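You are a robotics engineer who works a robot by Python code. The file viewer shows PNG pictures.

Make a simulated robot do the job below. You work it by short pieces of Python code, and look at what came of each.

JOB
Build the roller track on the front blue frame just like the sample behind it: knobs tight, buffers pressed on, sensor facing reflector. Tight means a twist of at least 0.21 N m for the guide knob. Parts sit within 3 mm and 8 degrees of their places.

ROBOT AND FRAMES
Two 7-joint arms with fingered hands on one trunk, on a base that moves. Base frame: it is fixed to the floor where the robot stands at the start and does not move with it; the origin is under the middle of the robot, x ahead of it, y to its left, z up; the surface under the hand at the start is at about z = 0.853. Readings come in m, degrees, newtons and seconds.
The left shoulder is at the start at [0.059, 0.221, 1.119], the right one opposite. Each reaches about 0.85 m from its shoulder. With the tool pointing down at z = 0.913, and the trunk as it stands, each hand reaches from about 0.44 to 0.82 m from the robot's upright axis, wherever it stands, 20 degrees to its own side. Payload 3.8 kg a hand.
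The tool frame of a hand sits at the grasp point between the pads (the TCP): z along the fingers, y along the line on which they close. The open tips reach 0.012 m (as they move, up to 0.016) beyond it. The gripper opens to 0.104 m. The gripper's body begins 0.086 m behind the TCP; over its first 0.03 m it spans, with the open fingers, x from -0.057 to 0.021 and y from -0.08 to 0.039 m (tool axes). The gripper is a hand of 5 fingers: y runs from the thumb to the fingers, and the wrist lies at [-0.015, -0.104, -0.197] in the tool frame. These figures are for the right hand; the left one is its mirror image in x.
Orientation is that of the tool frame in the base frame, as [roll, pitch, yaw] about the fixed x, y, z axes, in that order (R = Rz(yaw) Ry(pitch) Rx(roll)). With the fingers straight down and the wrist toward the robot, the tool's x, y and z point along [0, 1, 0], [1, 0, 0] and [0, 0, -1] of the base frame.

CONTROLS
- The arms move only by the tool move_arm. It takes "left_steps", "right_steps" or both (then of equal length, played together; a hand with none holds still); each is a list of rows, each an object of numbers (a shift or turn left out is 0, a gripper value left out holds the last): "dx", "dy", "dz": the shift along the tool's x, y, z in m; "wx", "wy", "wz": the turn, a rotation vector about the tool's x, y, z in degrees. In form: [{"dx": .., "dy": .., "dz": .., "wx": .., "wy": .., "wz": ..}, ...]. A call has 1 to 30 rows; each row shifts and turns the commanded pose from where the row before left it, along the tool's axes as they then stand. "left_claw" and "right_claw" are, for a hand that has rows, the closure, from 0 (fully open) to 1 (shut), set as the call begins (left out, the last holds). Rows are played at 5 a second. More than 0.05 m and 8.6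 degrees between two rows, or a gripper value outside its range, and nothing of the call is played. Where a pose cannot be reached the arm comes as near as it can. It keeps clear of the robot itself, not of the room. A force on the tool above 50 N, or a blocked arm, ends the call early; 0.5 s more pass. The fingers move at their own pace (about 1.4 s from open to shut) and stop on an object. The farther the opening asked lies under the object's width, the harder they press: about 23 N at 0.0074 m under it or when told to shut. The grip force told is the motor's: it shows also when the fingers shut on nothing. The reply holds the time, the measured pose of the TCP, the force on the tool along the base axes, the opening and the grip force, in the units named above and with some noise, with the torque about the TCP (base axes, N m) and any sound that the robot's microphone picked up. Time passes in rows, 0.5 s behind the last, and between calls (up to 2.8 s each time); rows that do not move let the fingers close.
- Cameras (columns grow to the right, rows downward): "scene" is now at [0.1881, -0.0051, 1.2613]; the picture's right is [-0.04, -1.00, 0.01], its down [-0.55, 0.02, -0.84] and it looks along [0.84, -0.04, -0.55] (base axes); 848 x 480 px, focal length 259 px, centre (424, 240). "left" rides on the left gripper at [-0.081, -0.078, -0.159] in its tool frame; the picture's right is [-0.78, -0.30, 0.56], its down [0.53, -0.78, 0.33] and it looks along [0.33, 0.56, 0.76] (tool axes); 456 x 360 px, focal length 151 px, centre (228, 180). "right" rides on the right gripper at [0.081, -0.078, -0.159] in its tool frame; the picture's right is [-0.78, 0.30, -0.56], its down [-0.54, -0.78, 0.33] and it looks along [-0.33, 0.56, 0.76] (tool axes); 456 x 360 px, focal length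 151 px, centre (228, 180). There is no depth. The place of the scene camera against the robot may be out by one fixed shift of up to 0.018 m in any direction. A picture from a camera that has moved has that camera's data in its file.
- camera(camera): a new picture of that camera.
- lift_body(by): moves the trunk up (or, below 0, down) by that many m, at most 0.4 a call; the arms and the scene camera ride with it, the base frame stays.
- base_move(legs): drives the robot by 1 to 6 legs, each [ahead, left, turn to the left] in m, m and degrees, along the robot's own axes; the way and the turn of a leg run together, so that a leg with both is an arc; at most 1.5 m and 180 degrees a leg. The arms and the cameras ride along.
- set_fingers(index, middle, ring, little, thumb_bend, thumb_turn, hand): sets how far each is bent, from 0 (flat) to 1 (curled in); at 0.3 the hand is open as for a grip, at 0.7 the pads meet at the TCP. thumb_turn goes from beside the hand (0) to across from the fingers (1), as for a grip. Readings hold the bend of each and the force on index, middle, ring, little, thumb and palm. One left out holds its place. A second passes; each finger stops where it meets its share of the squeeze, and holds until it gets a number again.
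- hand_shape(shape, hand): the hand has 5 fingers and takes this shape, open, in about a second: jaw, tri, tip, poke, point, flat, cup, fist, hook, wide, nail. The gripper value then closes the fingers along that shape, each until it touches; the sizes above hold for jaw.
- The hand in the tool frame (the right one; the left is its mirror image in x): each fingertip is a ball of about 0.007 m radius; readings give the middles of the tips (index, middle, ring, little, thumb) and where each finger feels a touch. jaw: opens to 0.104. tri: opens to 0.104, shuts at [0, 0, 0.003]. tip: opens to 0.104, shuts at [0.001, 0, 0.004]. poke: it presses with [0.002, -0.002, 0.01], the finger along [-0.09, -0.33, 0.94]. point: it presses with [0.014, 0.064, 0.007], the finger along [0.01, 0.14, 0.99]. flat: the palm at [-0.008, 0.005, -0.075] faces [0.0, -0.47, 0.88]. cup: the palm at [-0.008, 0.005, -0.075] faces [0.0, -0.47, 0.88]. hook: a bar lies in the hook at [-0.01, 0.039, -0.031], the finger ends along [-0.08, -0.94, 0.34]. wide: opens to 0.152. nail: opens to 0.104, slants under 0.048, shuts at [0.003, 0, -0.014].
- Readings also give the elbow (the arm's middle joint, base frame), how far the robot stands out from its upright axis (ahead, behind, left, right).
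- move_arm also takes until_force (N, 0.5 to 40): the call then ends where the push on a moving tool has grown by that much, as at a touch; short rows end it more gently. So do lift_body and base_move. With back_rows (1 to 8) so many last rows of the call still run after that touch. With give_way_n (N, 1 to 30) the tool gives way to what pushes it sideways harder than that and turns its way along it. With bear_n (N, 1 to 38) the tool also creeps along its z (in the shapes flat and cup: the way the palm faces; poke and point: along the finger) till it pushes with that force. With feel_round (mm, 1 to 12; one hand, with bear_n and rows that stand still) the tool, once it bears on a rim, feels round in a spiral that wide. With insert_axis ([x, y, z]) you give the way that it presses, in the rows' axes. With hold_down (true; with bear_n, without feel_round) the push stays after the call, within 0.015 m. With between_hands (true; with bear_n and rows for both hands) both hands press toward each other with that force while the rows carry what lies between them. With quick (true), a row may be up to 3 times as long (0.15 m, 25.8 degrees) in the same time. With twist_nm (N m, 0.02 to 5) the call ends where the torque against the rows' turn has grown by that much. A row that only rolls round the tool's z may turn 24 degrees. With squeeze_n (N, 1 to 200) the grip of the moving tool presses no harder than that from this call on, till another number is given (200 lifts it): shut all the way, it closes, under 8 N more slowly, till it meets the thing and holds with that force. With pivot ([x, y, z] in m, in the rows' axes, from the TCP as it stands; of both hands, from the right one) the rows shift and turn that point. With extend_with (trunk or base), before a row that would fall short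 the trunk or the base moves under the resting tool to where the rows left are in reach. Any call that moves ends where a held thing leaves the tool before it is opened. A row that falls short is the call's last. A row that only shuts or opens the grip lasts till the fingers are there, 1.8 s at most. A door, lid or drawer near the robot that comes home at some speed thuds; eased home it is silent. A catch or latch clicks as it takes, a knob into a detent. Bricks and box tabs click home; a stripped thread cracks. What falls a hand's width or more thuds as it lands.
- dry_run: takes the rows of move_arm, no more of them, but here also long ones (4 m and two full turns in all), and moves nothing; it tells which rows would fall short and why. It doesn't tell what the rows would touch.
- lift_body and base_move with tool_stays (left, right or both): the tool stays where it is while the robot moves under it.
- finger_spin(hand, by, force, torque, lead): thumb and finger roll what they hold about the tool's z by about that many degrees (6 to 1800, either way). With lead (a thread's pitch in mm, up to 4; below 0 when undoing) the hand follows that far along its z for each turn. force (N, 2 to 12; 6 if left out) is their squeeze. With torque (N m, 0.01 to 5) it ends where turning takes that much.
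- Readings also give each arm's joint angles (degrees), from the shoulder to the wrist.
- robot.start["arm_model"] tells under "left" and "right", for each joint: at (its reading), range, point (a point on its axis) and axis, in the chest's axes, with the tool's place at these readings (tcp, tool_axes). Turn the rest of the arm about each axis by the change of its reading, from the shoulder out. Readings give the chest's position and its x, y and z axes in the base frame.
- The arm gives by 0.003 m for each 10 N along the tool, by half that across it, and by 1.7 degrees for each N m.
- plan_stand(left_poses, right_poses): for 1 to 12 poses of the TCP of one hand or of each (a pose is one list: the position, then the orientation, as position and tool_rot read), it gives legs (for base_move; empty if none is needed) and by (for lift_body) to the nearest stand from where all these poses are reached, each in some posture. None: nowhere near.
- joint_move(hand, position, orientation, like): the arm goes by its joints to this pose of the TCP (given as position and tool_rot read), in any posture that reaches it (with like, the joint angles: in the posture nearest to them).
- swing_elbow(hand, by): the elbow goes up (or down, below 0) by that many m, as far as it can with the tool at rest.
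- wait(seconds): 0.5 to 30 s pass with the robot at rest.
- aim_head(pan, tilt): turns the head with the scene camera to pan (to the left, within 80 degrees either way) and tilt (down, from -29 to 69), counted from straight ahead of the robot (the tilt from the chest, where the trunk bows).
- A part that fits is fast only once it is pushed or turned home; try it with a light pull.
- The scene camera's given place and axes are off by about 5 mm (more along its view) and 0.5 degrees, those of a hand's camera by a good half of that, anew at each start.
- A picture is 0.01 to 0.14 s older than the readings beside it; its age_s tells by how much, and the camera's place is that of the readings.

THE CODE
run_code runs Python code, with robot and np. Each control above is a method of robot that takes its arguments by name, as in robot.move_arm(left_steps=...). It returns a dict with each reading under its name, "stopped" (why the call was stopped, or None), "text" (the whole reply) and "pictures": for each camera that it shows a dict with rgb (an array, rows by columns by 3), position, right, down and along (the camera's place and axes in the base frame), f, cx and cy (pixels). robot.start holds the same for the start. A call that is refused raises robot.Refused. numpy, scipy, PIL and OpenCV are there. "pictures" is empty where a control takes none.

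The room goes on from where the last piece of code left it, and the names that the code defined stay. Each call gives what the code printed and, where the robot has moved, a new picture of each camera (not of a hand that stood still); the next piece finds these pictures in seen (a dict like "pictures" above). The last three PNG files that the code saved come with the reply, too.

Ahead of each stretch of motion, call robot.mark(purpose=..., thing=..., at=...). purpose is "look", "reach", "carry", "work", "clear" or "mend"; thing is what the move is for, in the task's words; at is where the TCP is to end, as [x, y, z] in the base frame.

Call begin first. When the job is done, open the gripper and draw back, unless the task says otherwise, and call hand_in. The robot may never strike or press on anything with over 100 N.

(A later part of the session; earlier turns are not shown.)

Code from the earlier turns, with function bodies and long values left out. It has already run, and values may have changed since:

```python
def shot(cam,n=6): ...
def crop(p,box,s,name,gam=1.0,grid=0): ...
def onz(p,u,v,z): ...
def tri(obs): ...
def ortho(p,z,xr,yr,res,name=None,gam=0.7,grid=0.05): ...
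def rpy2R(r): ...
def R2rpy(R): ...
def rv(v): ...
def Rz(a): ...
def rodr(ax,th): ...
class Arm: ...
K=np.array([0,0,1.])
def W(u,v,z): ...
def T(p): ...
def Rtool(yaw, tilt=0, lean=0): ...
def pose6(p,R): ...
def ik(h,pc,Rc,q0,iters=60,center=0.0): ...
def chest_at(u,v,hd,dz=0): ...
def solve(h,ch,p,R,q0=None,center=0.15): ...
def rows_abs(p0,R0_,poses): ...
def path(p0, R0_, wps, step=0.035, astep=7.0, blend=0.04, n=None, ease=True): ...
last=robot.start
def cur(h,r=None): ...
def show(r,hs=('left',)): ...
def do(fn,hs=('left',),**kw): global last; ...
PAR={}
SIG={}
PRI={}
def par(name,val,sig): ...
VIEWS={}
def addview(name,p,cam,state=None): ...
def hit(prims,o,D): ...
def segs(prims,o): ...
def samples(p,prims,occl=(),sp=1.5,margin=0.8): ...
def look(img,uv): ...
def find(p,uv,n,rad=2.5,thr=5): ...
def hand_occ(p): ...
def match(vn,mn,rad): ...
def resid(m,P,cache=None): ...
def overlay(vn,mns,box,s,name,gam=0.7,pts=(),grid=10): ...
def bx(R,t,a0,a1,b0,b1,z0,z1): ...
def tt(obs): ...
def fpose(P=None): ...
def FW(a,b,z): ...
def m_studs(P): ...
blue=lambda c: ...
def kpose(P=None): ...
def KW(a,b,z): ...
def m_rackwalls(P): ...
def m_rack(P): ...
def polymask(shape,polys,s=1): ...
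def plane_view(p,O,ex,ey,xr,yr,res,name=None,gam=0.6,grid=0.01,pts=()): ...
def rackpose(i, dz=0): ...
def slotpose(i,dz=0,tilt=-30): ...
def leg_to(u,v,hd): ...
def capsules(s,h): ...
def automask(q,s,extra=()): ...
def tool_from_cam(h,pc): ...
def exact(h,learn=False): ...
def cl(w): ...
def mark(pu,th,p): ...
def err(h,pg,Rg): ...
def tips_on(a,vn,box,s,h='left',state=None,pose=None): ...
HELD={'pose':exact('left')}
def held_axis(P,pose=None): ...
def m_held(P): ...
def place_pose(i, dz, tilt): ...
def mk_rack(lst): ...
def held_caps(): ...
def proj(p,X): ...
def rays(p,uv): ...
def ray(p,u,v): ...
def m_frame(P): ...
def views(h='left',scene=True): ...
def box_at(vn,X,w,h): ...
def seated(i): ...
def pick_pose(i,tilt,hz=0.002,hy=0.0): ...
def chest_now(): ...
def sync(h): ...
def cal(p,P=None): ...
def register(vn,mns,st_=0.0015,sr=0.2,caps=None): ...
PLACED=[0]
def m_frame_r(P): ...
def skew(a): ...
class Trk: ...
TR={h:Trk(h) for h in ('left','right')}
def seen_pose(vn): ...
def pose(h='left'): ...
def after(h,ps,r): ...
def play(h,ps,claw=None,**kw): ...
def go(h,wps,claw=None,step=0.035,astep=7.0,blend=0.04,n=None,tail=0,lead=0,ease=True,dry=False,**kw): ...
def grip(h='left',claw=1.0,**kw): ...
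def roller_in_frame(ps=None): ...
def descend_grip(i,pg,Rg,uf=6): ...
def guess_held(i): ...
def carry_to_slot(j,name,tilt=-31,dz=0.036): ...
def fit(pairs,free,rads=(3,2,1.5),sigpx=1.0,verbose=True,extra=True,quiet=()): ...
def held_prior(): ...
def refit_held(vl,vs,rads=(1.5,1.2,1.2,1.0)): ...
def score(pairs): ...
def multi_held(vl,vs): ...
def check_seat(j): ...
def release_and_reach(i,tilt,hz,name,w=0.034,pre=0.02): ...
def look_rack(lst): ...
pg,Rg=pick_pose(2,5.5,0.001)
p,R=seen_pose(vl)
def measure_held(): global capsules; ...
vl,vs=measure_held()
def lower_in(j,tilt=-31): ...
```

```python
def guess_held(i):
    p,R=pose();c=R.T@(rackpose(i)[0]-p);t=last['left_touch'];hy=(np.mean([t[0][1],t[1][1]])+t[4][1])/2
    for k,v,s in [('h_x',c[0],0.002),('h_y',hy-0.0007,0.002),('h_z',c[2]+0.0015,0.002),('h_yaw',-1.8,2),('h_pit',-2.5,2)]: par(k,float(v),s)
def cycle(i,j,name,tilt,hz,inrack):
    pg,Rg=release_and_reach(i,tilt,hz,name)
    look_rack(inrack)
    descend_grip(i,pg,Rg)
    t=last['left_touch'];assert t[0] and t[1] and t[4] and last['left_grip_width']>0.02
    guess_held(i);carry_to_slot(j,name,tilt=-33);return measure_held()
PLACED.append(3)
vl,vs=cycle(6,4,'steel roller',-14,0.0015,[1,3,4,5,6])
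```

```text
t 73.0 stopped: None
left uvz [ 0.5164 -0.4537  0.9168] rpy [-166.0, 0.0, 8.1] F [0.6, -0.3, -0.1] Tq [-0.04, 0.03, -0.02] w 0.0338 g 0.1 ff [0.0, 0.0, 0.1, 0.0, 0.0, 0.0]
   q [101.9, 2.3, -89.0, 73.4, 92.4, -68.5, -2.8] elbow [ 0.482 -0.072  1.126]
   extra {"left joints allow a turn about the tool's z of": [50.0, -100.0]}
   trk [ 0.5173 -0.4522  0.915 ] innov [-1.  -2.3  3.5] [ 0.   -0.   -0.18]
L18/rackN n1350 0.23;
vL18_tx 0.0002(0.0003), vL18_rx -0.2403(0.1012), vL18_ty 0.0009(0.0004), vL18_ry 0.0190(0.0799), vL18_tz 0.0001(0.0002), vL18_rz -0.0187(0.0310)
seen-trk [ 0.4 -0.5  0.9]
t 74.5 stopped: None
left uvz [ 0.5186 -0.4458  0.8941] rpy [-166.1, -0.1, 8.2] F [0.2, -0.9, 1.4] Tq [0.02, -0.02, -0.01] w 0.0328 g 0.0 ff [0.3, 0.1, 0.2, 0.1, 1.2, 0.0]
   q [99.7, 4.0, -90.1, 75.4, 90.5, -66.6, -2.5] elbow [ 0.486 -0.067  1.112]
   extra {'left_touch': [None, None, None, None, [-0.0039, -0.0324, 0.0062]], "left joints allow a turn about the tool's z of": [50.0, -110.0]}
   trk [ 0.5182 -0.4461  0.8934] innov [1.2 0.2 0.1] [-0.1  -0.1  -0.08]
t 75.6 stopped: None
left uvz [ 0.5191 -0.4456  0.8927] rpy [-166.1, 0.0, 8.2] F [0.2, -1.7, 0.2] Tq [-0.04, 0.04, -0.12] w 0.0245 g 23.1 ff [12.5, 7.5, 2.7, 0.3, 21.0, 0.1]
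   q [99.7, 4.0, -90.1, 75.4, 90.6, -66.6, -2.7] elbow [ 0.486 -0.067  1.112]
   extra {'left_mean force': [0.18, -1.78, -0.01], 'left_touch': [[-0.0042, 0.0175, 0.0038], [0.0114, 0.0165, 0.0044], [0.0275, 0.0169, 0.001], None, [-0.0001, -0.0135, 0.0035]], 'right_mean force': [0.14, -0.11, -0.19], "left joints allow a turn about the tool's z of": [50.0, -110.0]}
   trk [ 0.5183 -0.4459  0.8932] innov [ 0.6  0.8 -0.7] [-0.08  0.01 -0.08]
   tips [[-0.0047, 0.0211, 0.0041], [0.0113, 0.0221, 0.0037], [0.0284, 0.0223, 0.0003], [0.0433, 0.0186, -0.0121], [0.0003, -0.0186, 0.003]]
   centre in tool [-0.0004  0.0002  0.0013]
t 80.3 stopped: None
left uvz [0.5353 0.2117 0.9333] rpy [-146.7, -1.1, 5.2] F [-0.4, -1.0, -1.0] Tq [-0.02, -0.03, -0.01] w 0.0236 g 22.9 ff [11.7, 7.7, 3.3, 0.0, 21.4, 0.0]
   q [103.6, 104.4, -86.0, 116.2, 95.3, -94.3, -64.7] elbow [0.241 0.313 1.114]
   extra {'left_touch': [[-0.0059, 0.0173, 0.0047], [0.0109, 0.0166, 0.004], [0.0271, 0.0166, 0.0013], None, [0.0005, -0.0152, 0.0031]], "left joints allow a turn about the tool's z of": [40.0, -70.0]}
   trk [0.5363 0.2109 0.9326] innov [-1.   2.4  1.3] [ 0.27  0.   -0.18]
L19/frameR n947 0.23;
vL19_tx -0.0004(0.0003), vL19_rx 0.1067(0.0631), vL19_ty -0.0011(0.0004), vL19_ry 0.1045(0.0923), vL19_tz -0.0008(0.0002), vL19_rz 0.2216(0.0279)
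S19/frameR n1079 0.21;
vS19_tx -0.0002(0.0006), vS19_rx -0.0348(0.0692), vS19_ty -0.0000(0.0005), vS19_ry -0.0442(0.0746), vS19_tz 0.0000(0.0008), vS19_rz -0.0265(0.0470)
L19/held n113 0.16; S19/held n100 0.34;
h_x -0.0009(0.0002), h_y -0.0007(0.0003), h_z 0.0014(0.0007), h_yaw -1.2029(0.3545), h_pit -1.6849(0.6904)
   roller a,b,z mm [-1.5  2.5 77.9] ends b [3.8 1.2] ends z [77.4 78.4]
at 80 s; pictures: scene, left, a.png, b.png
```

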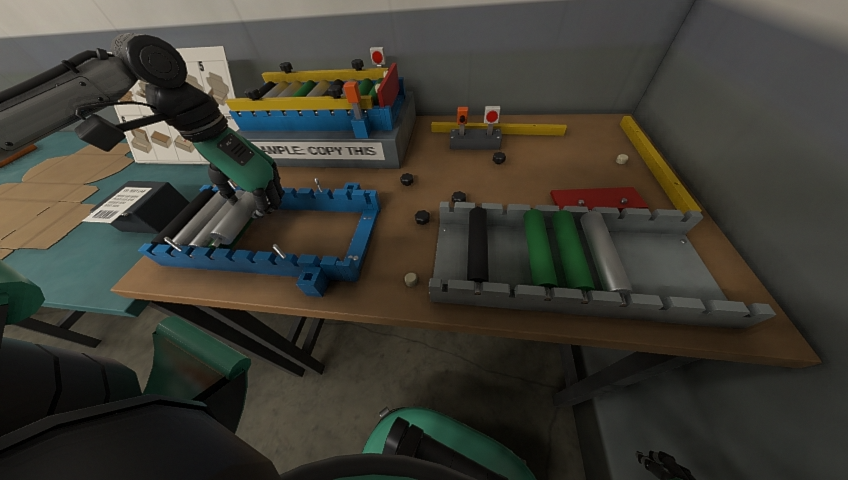

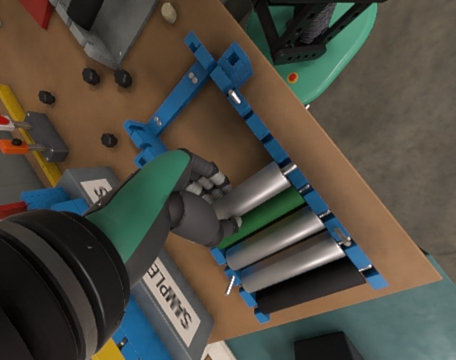

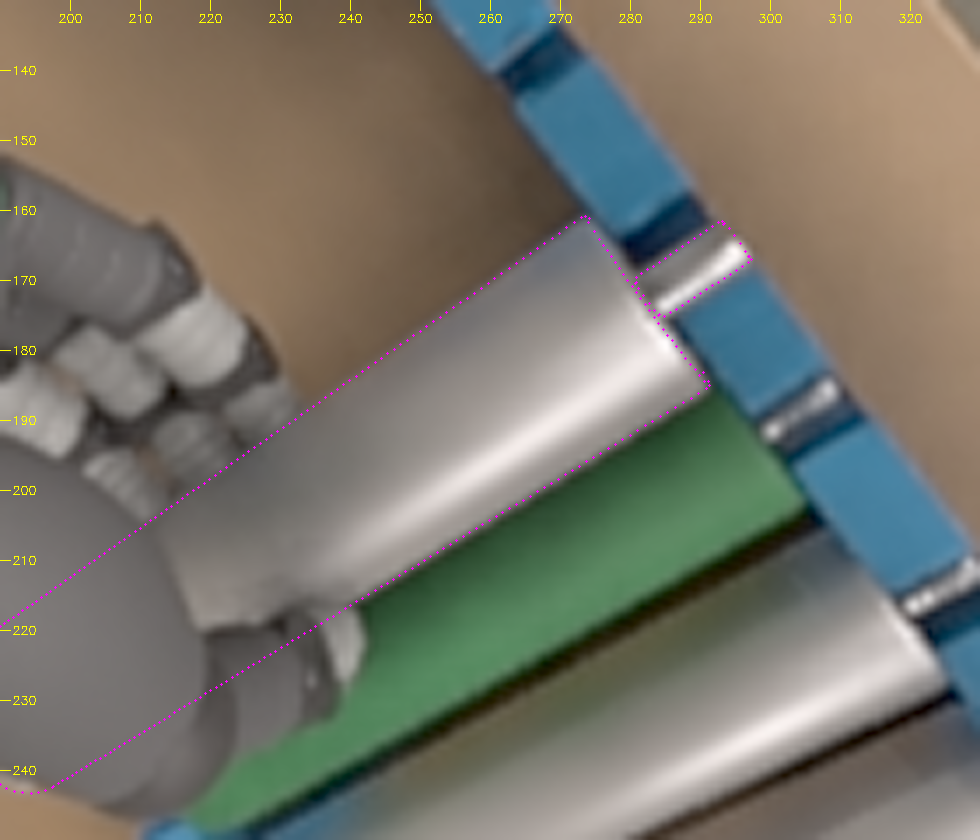

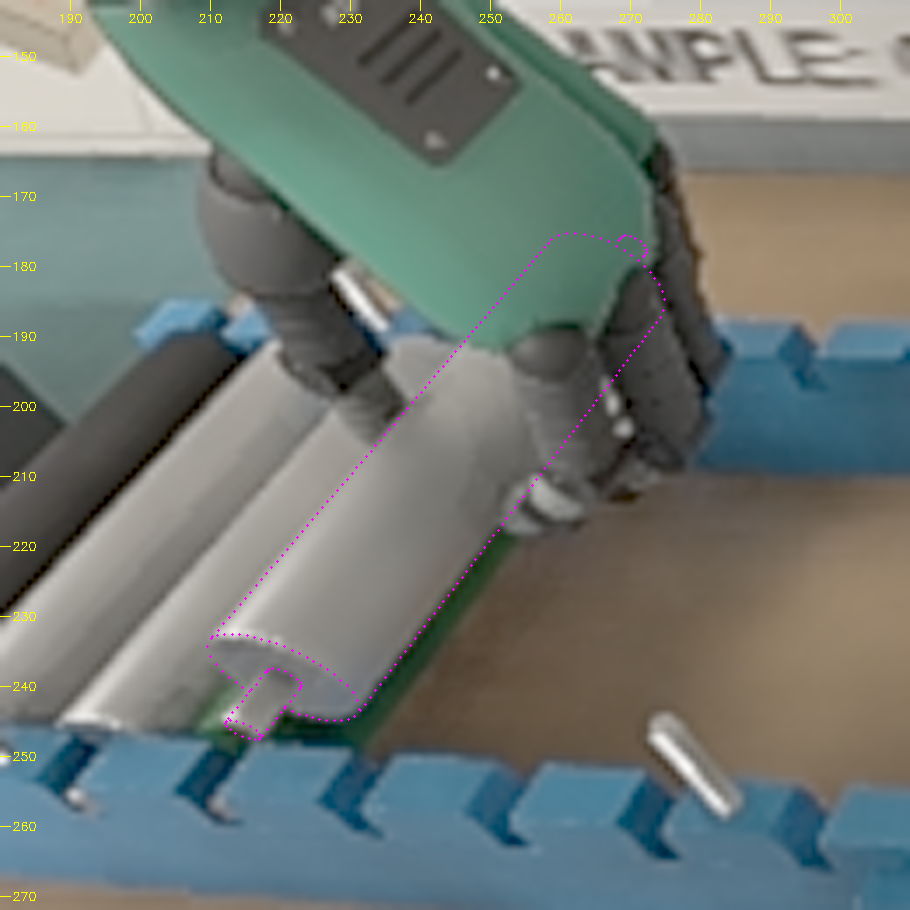

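```python
def seat_ok(j):
    c,e=held_axis(PAR,cur('left'));Rf,tf=fpose();c=Rf.T@(c-tf);print('   measured z',c[2].round(4));return c[2]<0.0425
lower_in(4,-33)
if seat_ok(4):
    PLACED.append(4)
    vl,vs=cycle(1,5,'black roller',-25,0.0015,[1,3,4,5])
else: check_seat(4)
```

```text
t 82.7 stopped: None
left uvz [0.5386 0.2082 0.8933] rpy [-146.9, -0.6, 6.0] F [0.3, -0.5, 0.5] Tq [0.03, 0.07, -0.01] w 0.0236 g 22.6 ff [12.1, 6.9, 3.0, 0.0, 23.2, 0.1]
   q [99.9, 103.8, -89.6, 115.7, 93.3, -87.9, -64.0] elbow [0.246 0.315 1.117]
   extra {'left_touch': [[-0.0065, 0.0168, 0.0041], [0.0104, 0.0161, 0.0041], [0.0272, 0.0158, 0.0008], None, [-0.0006, -0.0143, 0.0036]], "left joints allow a turn about the tool's z of": [60.0, -80.0]}
   trk [0.5377 0.209  0.8924] innov [ 1.5 -0.2  1.6] [ 0.09  0.16 -0.33]
   roller a,b,z mm [ 0.4 -0.  38.2] ends b [ 0.  -0.1] ends z [38.2 38.2]
   measured z 0.0391
t 86.3 stopped: None
left uvz [ 0.5163 -0.2171  0.9096] rpy [-154.8, 0.2, 8.3] F [0.3, -0.2, 0.6] Tq [0.0, -0.01, 0.0] w 0.0338 g 0.1 ff [0.0, 0.0, 0.0, 0.0, 0.0, 0.1]
   q [101.6, 40.6, -89.2, 111.5, 92.5, -79.6, -2.8] elbow [0.483 0.12  1.124]
   extra {"left joints allow a turn about the tool's z of": [150.0, -190.0]}
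   trk [ 0.516  -0.2163  0.9104] innov [ 0.8 -2.  -1.7] [0.2  0.2  0.02]
L20/rackN n1201 0.23;
vL20_tx -0.0002(0.0003), vL20_rx 0.0546(0.0654), vL20_ty 0.0011(0.0003), vL20_ry 0.0058(0.0869), vL20_tz -0.0010(0.0003), vL20_rz -0.1048(0.0277)
seen-trk [ 0.4 -0.2 -1.6]
t 87.6 stopped: None
left uvz [ 0.5155 -0.2071  0.8942] rpy [-154.8, 0.1, 8.2] F [0.9, -0.1, -0.7] Tq [0.02, 0.0, 0.01] w 0.0343 g 0.1 ff [0.4, 0.4, 0.0, 0.0, 0.0, 0.0]
   q [100.0, 42.6, -90.0, 113.2, 90.8, -78.2, -3.3] elbow [0.478 0.132 1.118]
   extra {'left_touch': [[-0.0066, 0.018, 0.003], [0.0111, 0.0176, 0.003], None, None, None], "left joints allow a turn about the tool's z of": [160.0, -180.0]}
   trk [ 0.5156 -0.207   0.8935] innov [ 0.5 -0.4  1.1] [ 0.2   0.1  -0.08]
t 88.9 stopped: None
left uvz [ 0.5151 -0.2067  0.8954] rpy [-154.8, 0.1, 8.1] F [-0.4, -0.2, -0.4] Tq [0.03, -0.01, -0.09] w 0.0256 g 23.6 ff [12.0, 6.0, 3.2, 0.0, 21.5, 0.0]
   q [100.0, 42.7, -90.0, 113.1, 90.9, -78.3, -3.5] elbow [0.478 0.132 1.118]
   extra {'left_mean force': [-0.12, -0.34, 0.22], 'left_touch': [[-0.006, 0.018, 0.0047], [0.0108, 0.018, 0.003], [0.0281, 0.0175, 0.0018], None, [0.0007, -0.0135, 0.0032]], 'right_mean force': [-0.1, -0.28, 0.35], "left joints allow a turn about the tool's z of": [160.0, -180.0]}
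   trk [ 0.5156 -0.2069  0.8938] innov [0.4 0.3 1.6] [ 0.17  0.08 -0.17]
   tips [[-0.0057, 0.022, 0.0035], [0.0107, 0.0238, 0.0033], [0.028, 0.0212, 0.0001], [0.0422, 0.0185, -0.0125], [0.0001, -0.0179, 0.0038]]
   centre in tool [-0.0002  0.0002  0.002 ]
t 92.1 stopped: None
left uvz [0.5377 0.1693 0.9308] rpy [-147.3, -1.2, 5.2] F [-0.3, -0.5, -3.1] Tq [-0.02, -0.01, -0.02] w 0.0255 g 23.2 ff [13.1, 5.7, 3.0, 0.0, 20.6, 0.0]
   q [100.7, 100.6, -83.0, 119.4, 96.6, -93.2, -57.5] elbow [0.261 0.31  1.116]
   extra {'left_touch': [[-0.0055, 0.017, 0.0044], [0.0109, 0.0182, 0.0025], [0.0265, 0.0163, 0.0026], None, [-0.0003, -0.0131, 0.0025]], "left joints allow a turn about the tool's z of": [40.0, -60.0]}
   trk [0.5372 0.1697 0.9318] innov [ 0.6 -0.3 -1.4] [-0.33 -0.07 -0.19]
L21/frameR n888 0.21;
vL21_tx -0.0001(0.0004), vL21_rx 0.1396(0.0701), vL21_ty 0.0004(0.0004), vL21_ry -0.0888(0.0971), vL21_tz -0.0005(0.0002), vL21_rz -0.0492(0.0282)
S21/frameR n1049 0.21;
vS21_tx -0.0003(0.0006), vS21_rx -0.0292(0.0665), vS21_ty 0.0001(0.0005), vS21_ry -0.0635(0.0765), vS21_tz -0.0003(0.0007), vS21_rz -0.0130(0.0460)
L21/held n112 0.31; S21/held n100 0.35;
h_x -0.0010(0.0003), h_y 0.0011(0.0004), h_z 0.0019(0.0008), h_yaw -1.8210(0.3515), h_pit -2.6273(0.7024)
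   roller a,b,z mm [ -0.3 -40.2  75.7] ends b [-40.2 -40.1] ends z [75.8 75.6]
at 92 s; pictures: scene, left, a.png, b.png
```

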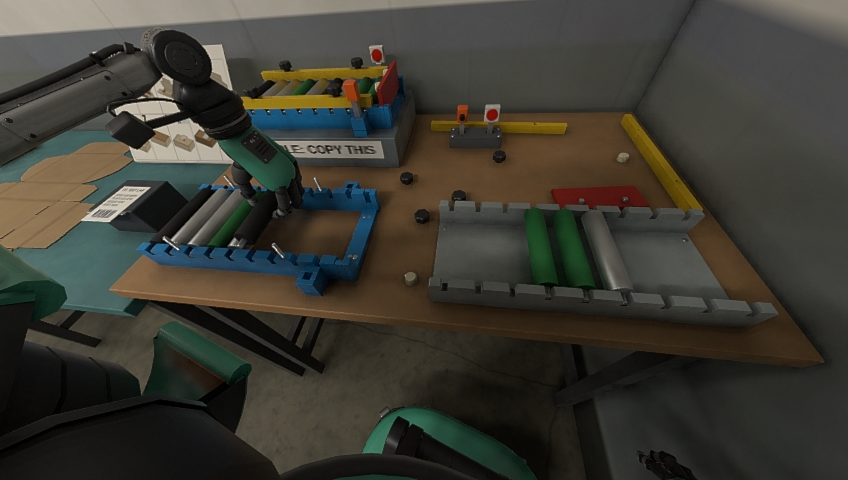

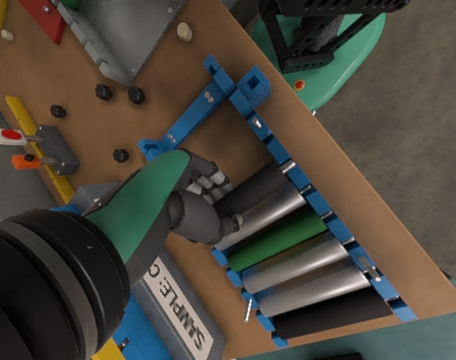

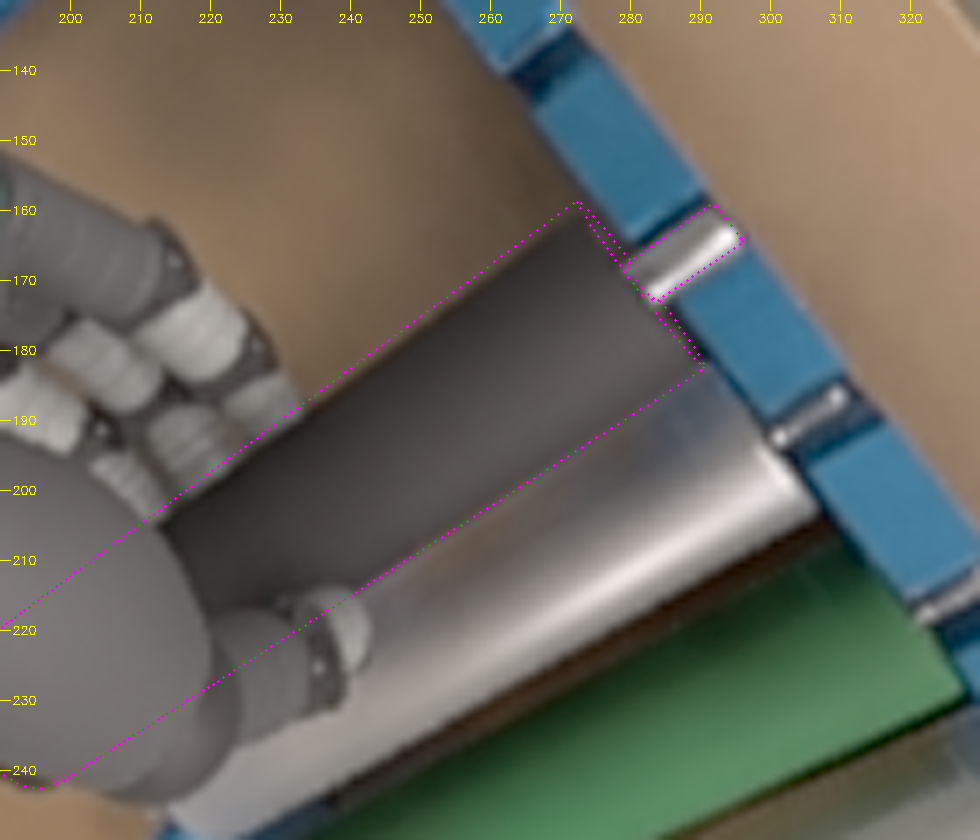

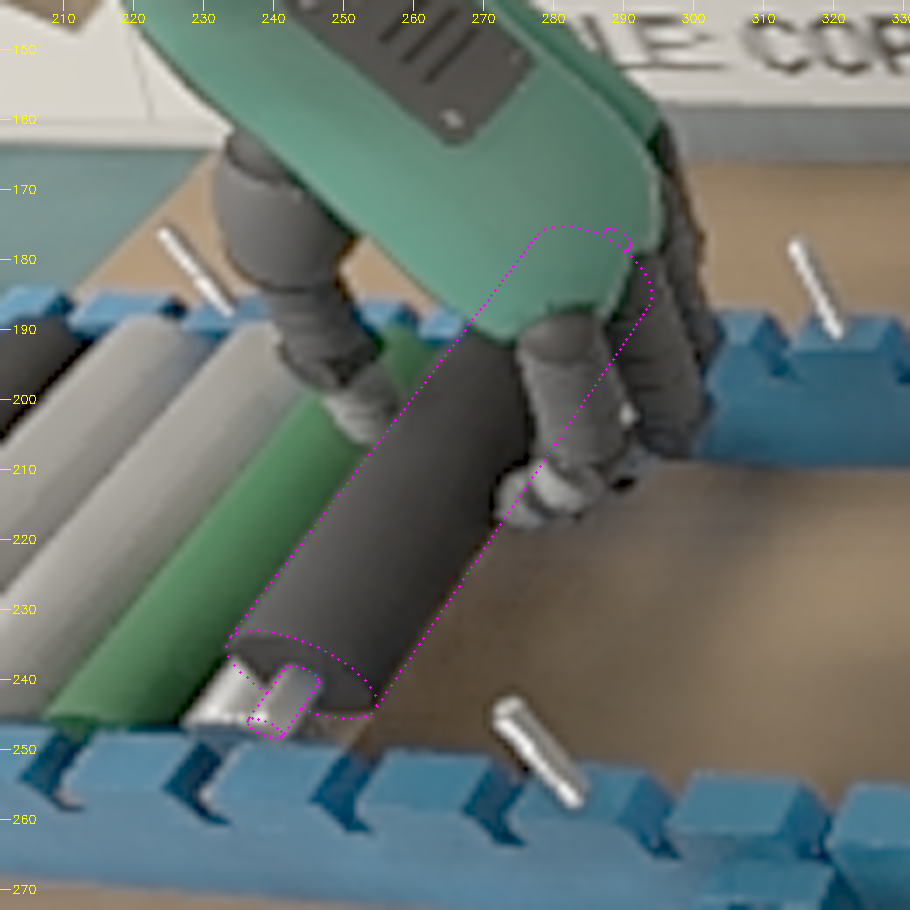

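```python
lower_in(5,-33)
if seat_ok(5):
    PLACED.append(5)
    vl,vs=cycle(5,6,'steel roller',-16,0.0015,[3,4,5])
else: check_seat(5)
```

```text
t 94.0 stopped: stopped in row 7 (left hand): the force on the tool changed by as much as was asked; the commanded pose now lies on the row's line, as far along as the tool got
left uvz [0.5391 0.1706 0.913 ] rpy [-146.8, -1.6, 5.2] F [0.0, -1.7, -0.5] Tq [0.04, -0.12, 0.02] w 0.0251 g 22.8 ff [13.2, 5.7, 4.0, 0.0, 21.4, 0.1]
   q [98.6, 101.2, -84.4, 120.1, 94.8, -89.7, -57.7] elbow [0.261 0.312 1.118]
   extra {'left_touch': [[-0.0053, 0.0184, 0.0029], [0.0113, 0.0173, 0.003], [0.0269, 0.0162, 0.0017], None, [-0.0015, -0.0139, 0.0036]], "left joints allow a turn about the tool's z of": [50.0, -60.0], 'stopped in row 7 (left hand)': "the force on the tool changed by as much as was asked; the commanded pose now lies on the row's line, as far along as the tool got"}
   trk [0.5383 0.1704 0.913 ] innov [ 1.3  0.7 -0.1] [ 0.15 -0.4  -0.09]
   roller a,b,z mm [  0.5 -39.7  57.4] ends b [-39.7 -39.7] ends z [57.3 57.4]
   measured z 0.0574
at 94 s; pictures: scene, left, a.png, b.png
```

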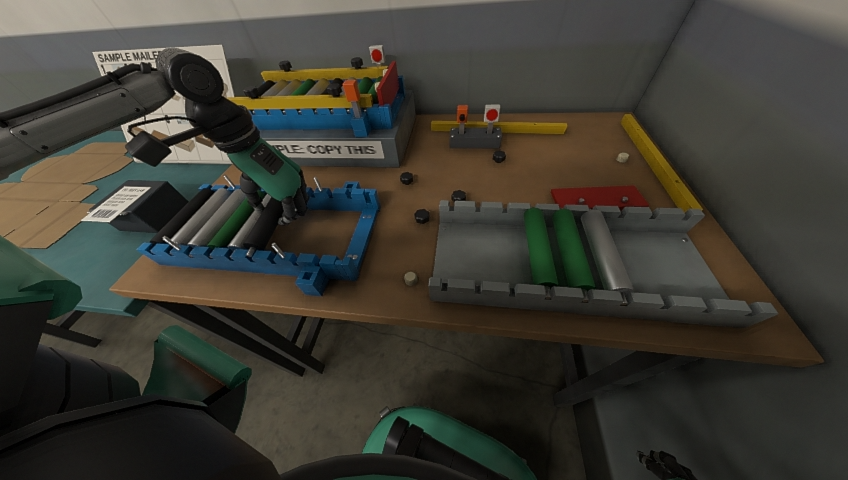

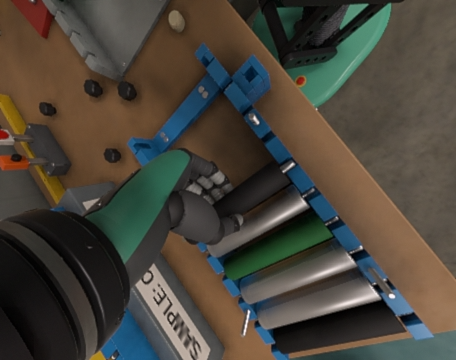

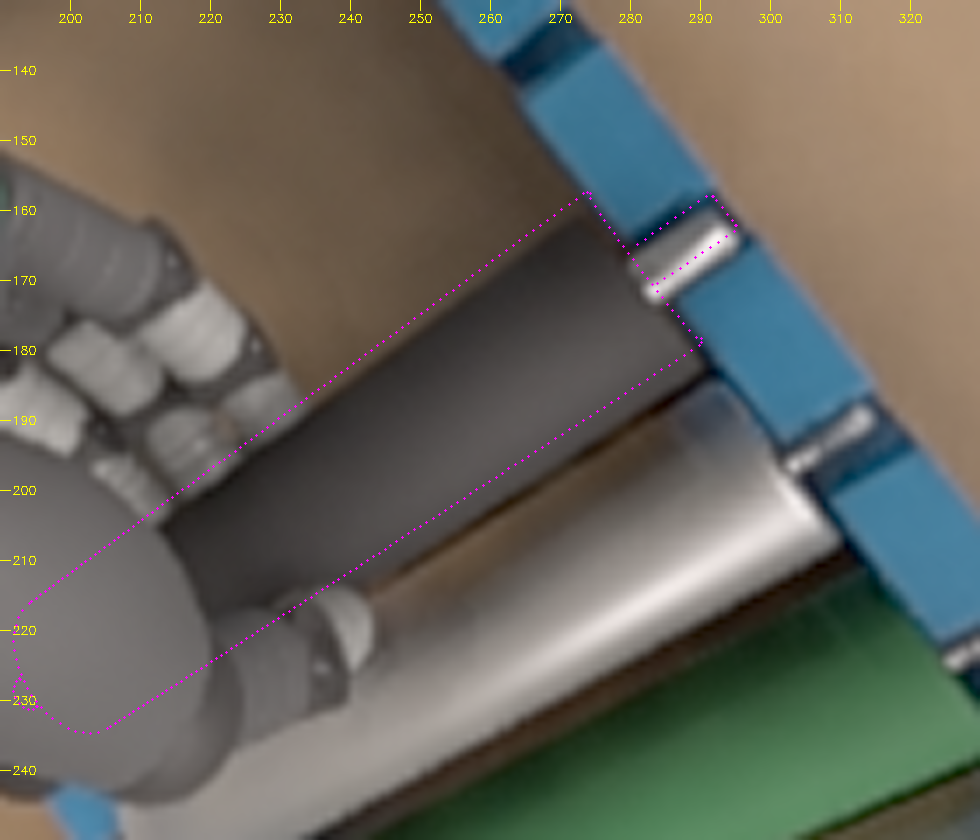

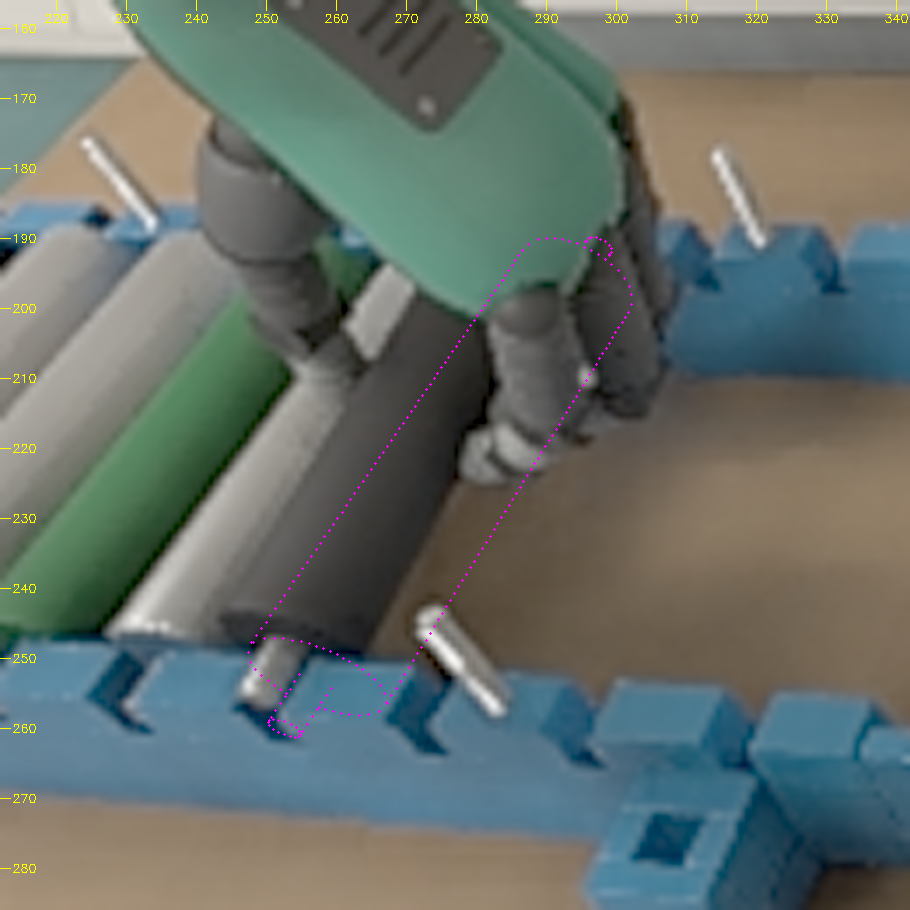

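```python
for k in ('h_x','h_y','h_z','h_yaw','h_pit'): PRI[k]=PAR[k]
SIG['h_pit']=4
vl,vs=measure_held()
```

```text
L23/frameR n1037 0.24;
vL23_tx -0.0012(0.0003), vL23_rx 0.0985(0.0607), vL23_ty -0.0012(0.0003), vL23_ry -0.0663(0.0857), vL23_tz -0.0007(0.0002), vL23_rz -0.1267(0.0242)
S23/frameR n1025 0.22;
vS23_tx -0.0004(0.0006), vS23_rx -0.0421(0.0669), vS23_ty 0.0002(0.0005), vS23_ry -0.0559(0.0778), vS23_tz -0.0002(0.0007), vS23_rz -0.0175(0.0464)
L23/held n96 0.30; S23/held n86 0.25;
h_x -0.0010(0.0003), h_y 0.0011(0.0004), h_z 0.0026(0.0009), h_yaw -3.8704(0.3929), h_pit 0.2588(0.8547)
   roller a,b,z mm [  0.5 -39.5  56.4] ends b [-39.7 -39.3] ends z [51.1 61.7]
at 94 s; pictures: a.png, b.png
```

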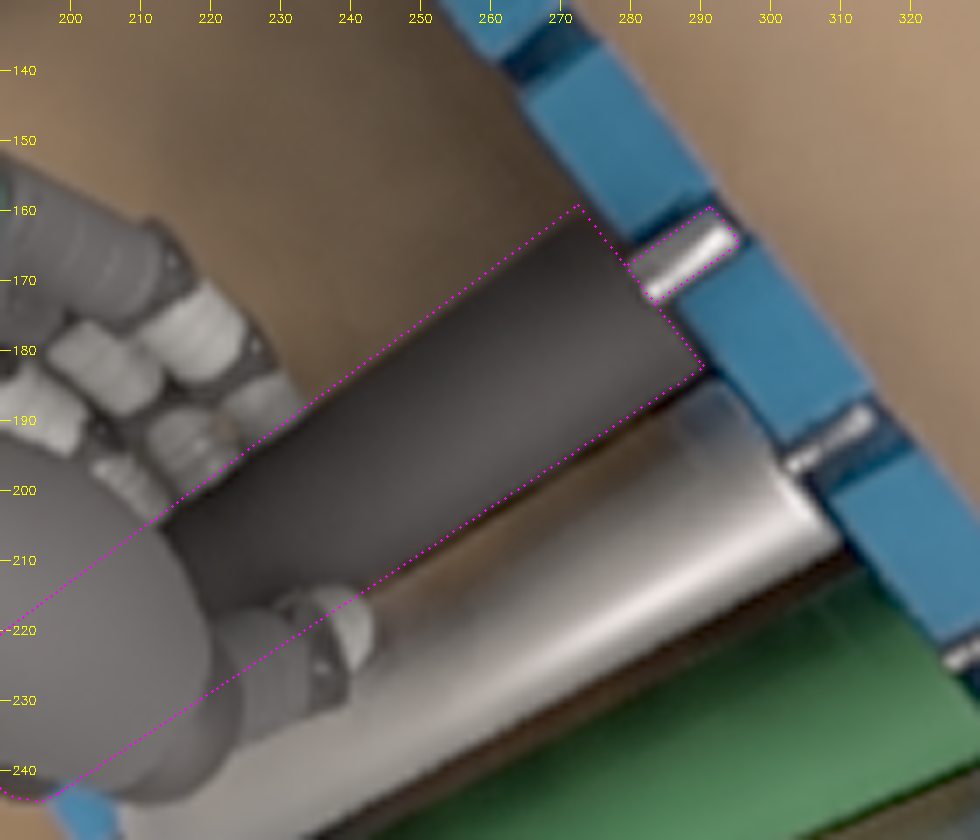

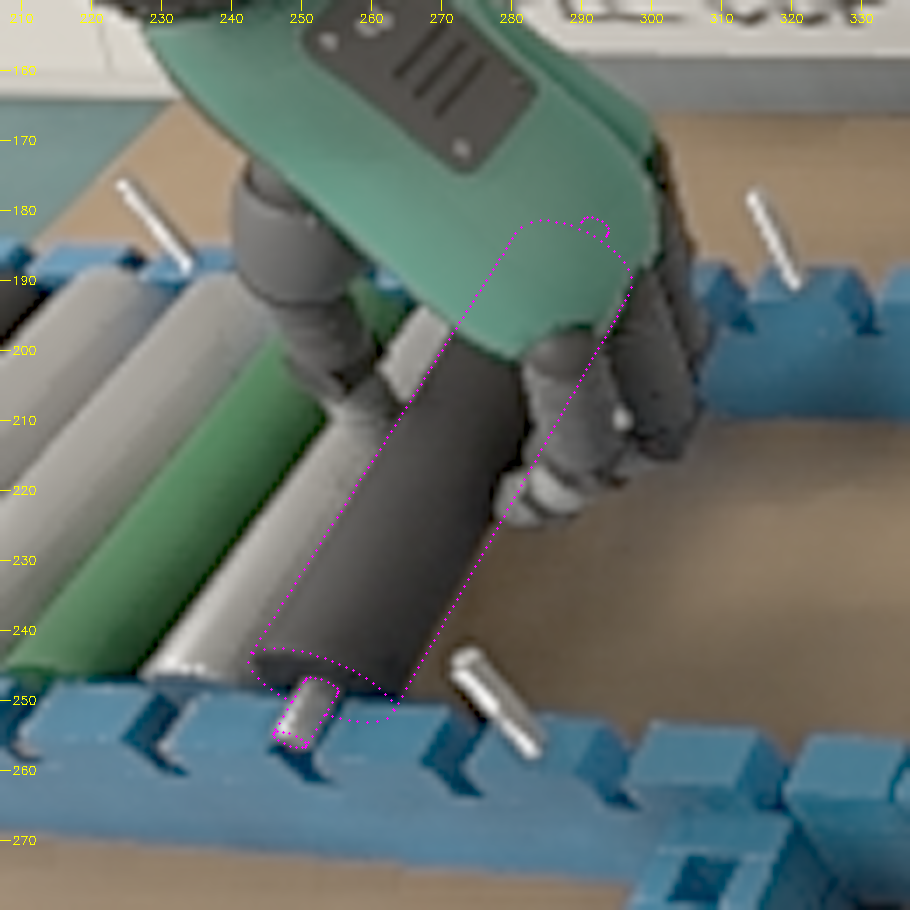

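```python
p,R=pose();A_=fpose()[0][:,0]
mark('carry','black roller',p-A_*0.0015-K*0.019)
ps=[(p-A_*0.0016,R)]+path(p-A_*0.0016,R,[(p-A_*0.0012-K*0.0185,R)],n=4,ease=False)
play('left',ps,until_force=4.5);roller_in_frame();print(seat_ok(5));check_seat(5)
```

```text
t 95.1 stopped: stopped in row 3 (left hand): the force on the tool changed by as much as was asked; the commanded pose now lies on the row's line, as far along as the tool got
left uvz [0.5371 0.17   0.9118] rpy [-147.0, -1.5, 5.4] F [0.1, -0.5, -2.0] Tq [-0.04, 0.0, -0.02] w 0.0246 g 22.8 ff [12.1, 6.7, 3.7, 0.0, 21.4, 0.0]
   q [98.3, 101.3, -84.2, 120.3, 94.9, -89.7, -57.6] elbow [0.259 0.313 1.116]
   extra {'left_touch': [[-0.0061, 0.0185, 0.0046], [0.0106, 0.0174, 0.0045], [0.0268, 0.0179, 0.0015], None, [0.0006, -0.0129, 0.0023]], "left joints allow a turn about the tool's z of": [50.0, -60.0], 'stopped in row 3 (left hand)': "the force on the tool changed by as much as was asked; the commanded pose now lies on the row's line, as far along as the tool got"}
   trk [0.5367 0.1704 0.9123] innov [0.2 0.1 0.7] [-0.06 -0.12  0.11]
   roller a,b,z mm [ -1.1 -39.5  56.1] ends b [-39.7 -39.3] ends z [50.8 61.4]
   measured z 0.0556
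False
at 95 s; pictures: scene, a.png, b.png
```

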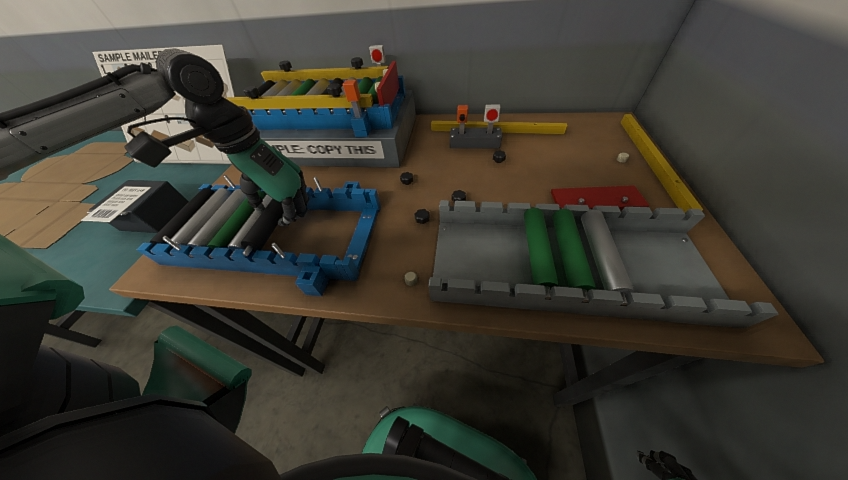

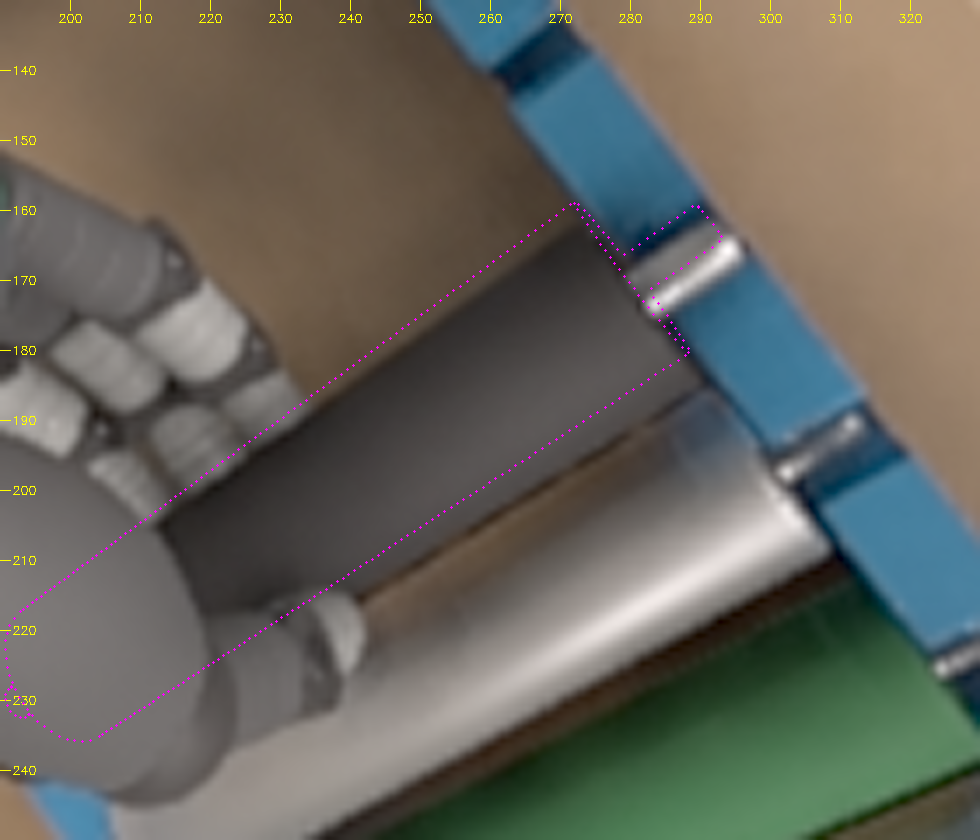

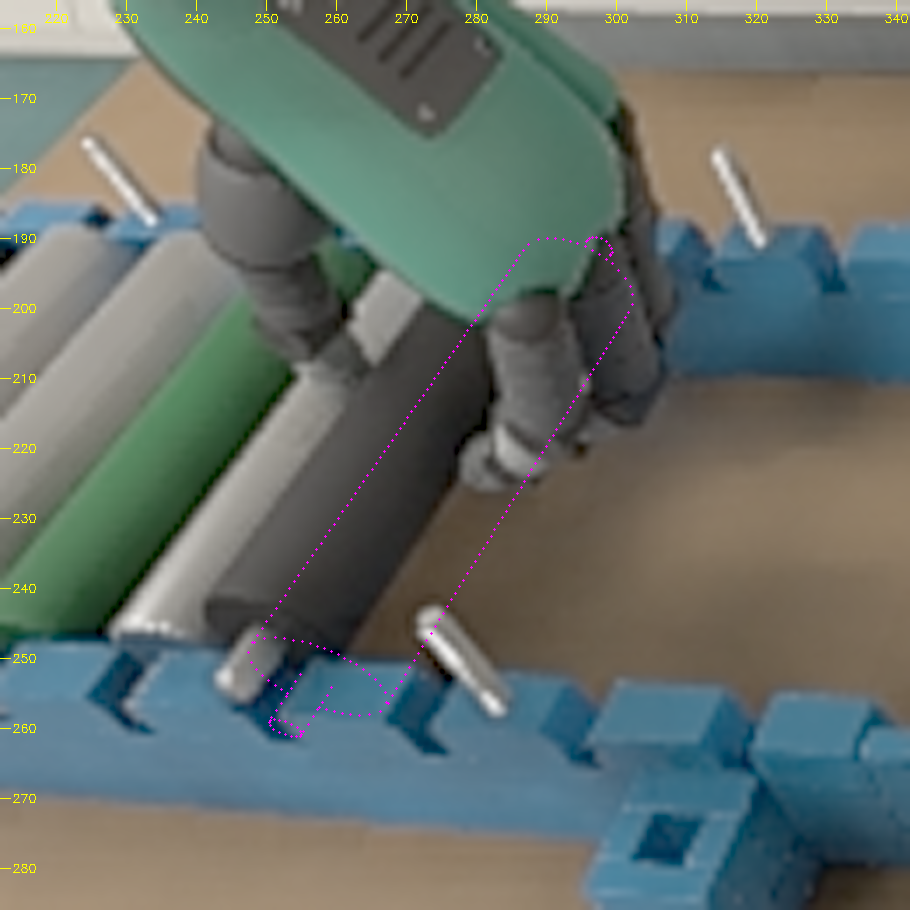

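```python
par('h_yaw',-1,2);par('h_pit',-1.5,3)
vl,vs=measure_held()
```

```text
L25/frameR n1053 0.25;
vL25_tx -0.0004(0.0003), vL25_rx 0.1195(0.0605), vL25_ty -0.0013(0.0003), vL25_ry -0.1218(0.0854), vL25_tz -0.0011(0.0002), vL25_rz 0.0134(0.0244)
S25/frameR n1034 0.21;
vS25_tx -0.0003(0.0006), vS25_rx -0.0280(0.0664), vS25_ty 0.0001(0.0005), vS25_ry -0.0751(0.0776), vS25_tz -0.0004(0.0007), vS25_rz -0.0076(0.0465)
L25/held n119 0.46; S25/held n88 0.25;
h_x -0.0007(0.0002), h_y 0.0009(0.0004), h_z 0.0029(0.0009), h_yaw -1.2513(0.3861), h_pit -2.8759(0.7602)
   roller a,b,z mm [ -1.  -39.3  55.8] ends b [-38.8 -39.8] ends z [56.2 55.3]
at 95 s; pictures: a.png, b.png
```

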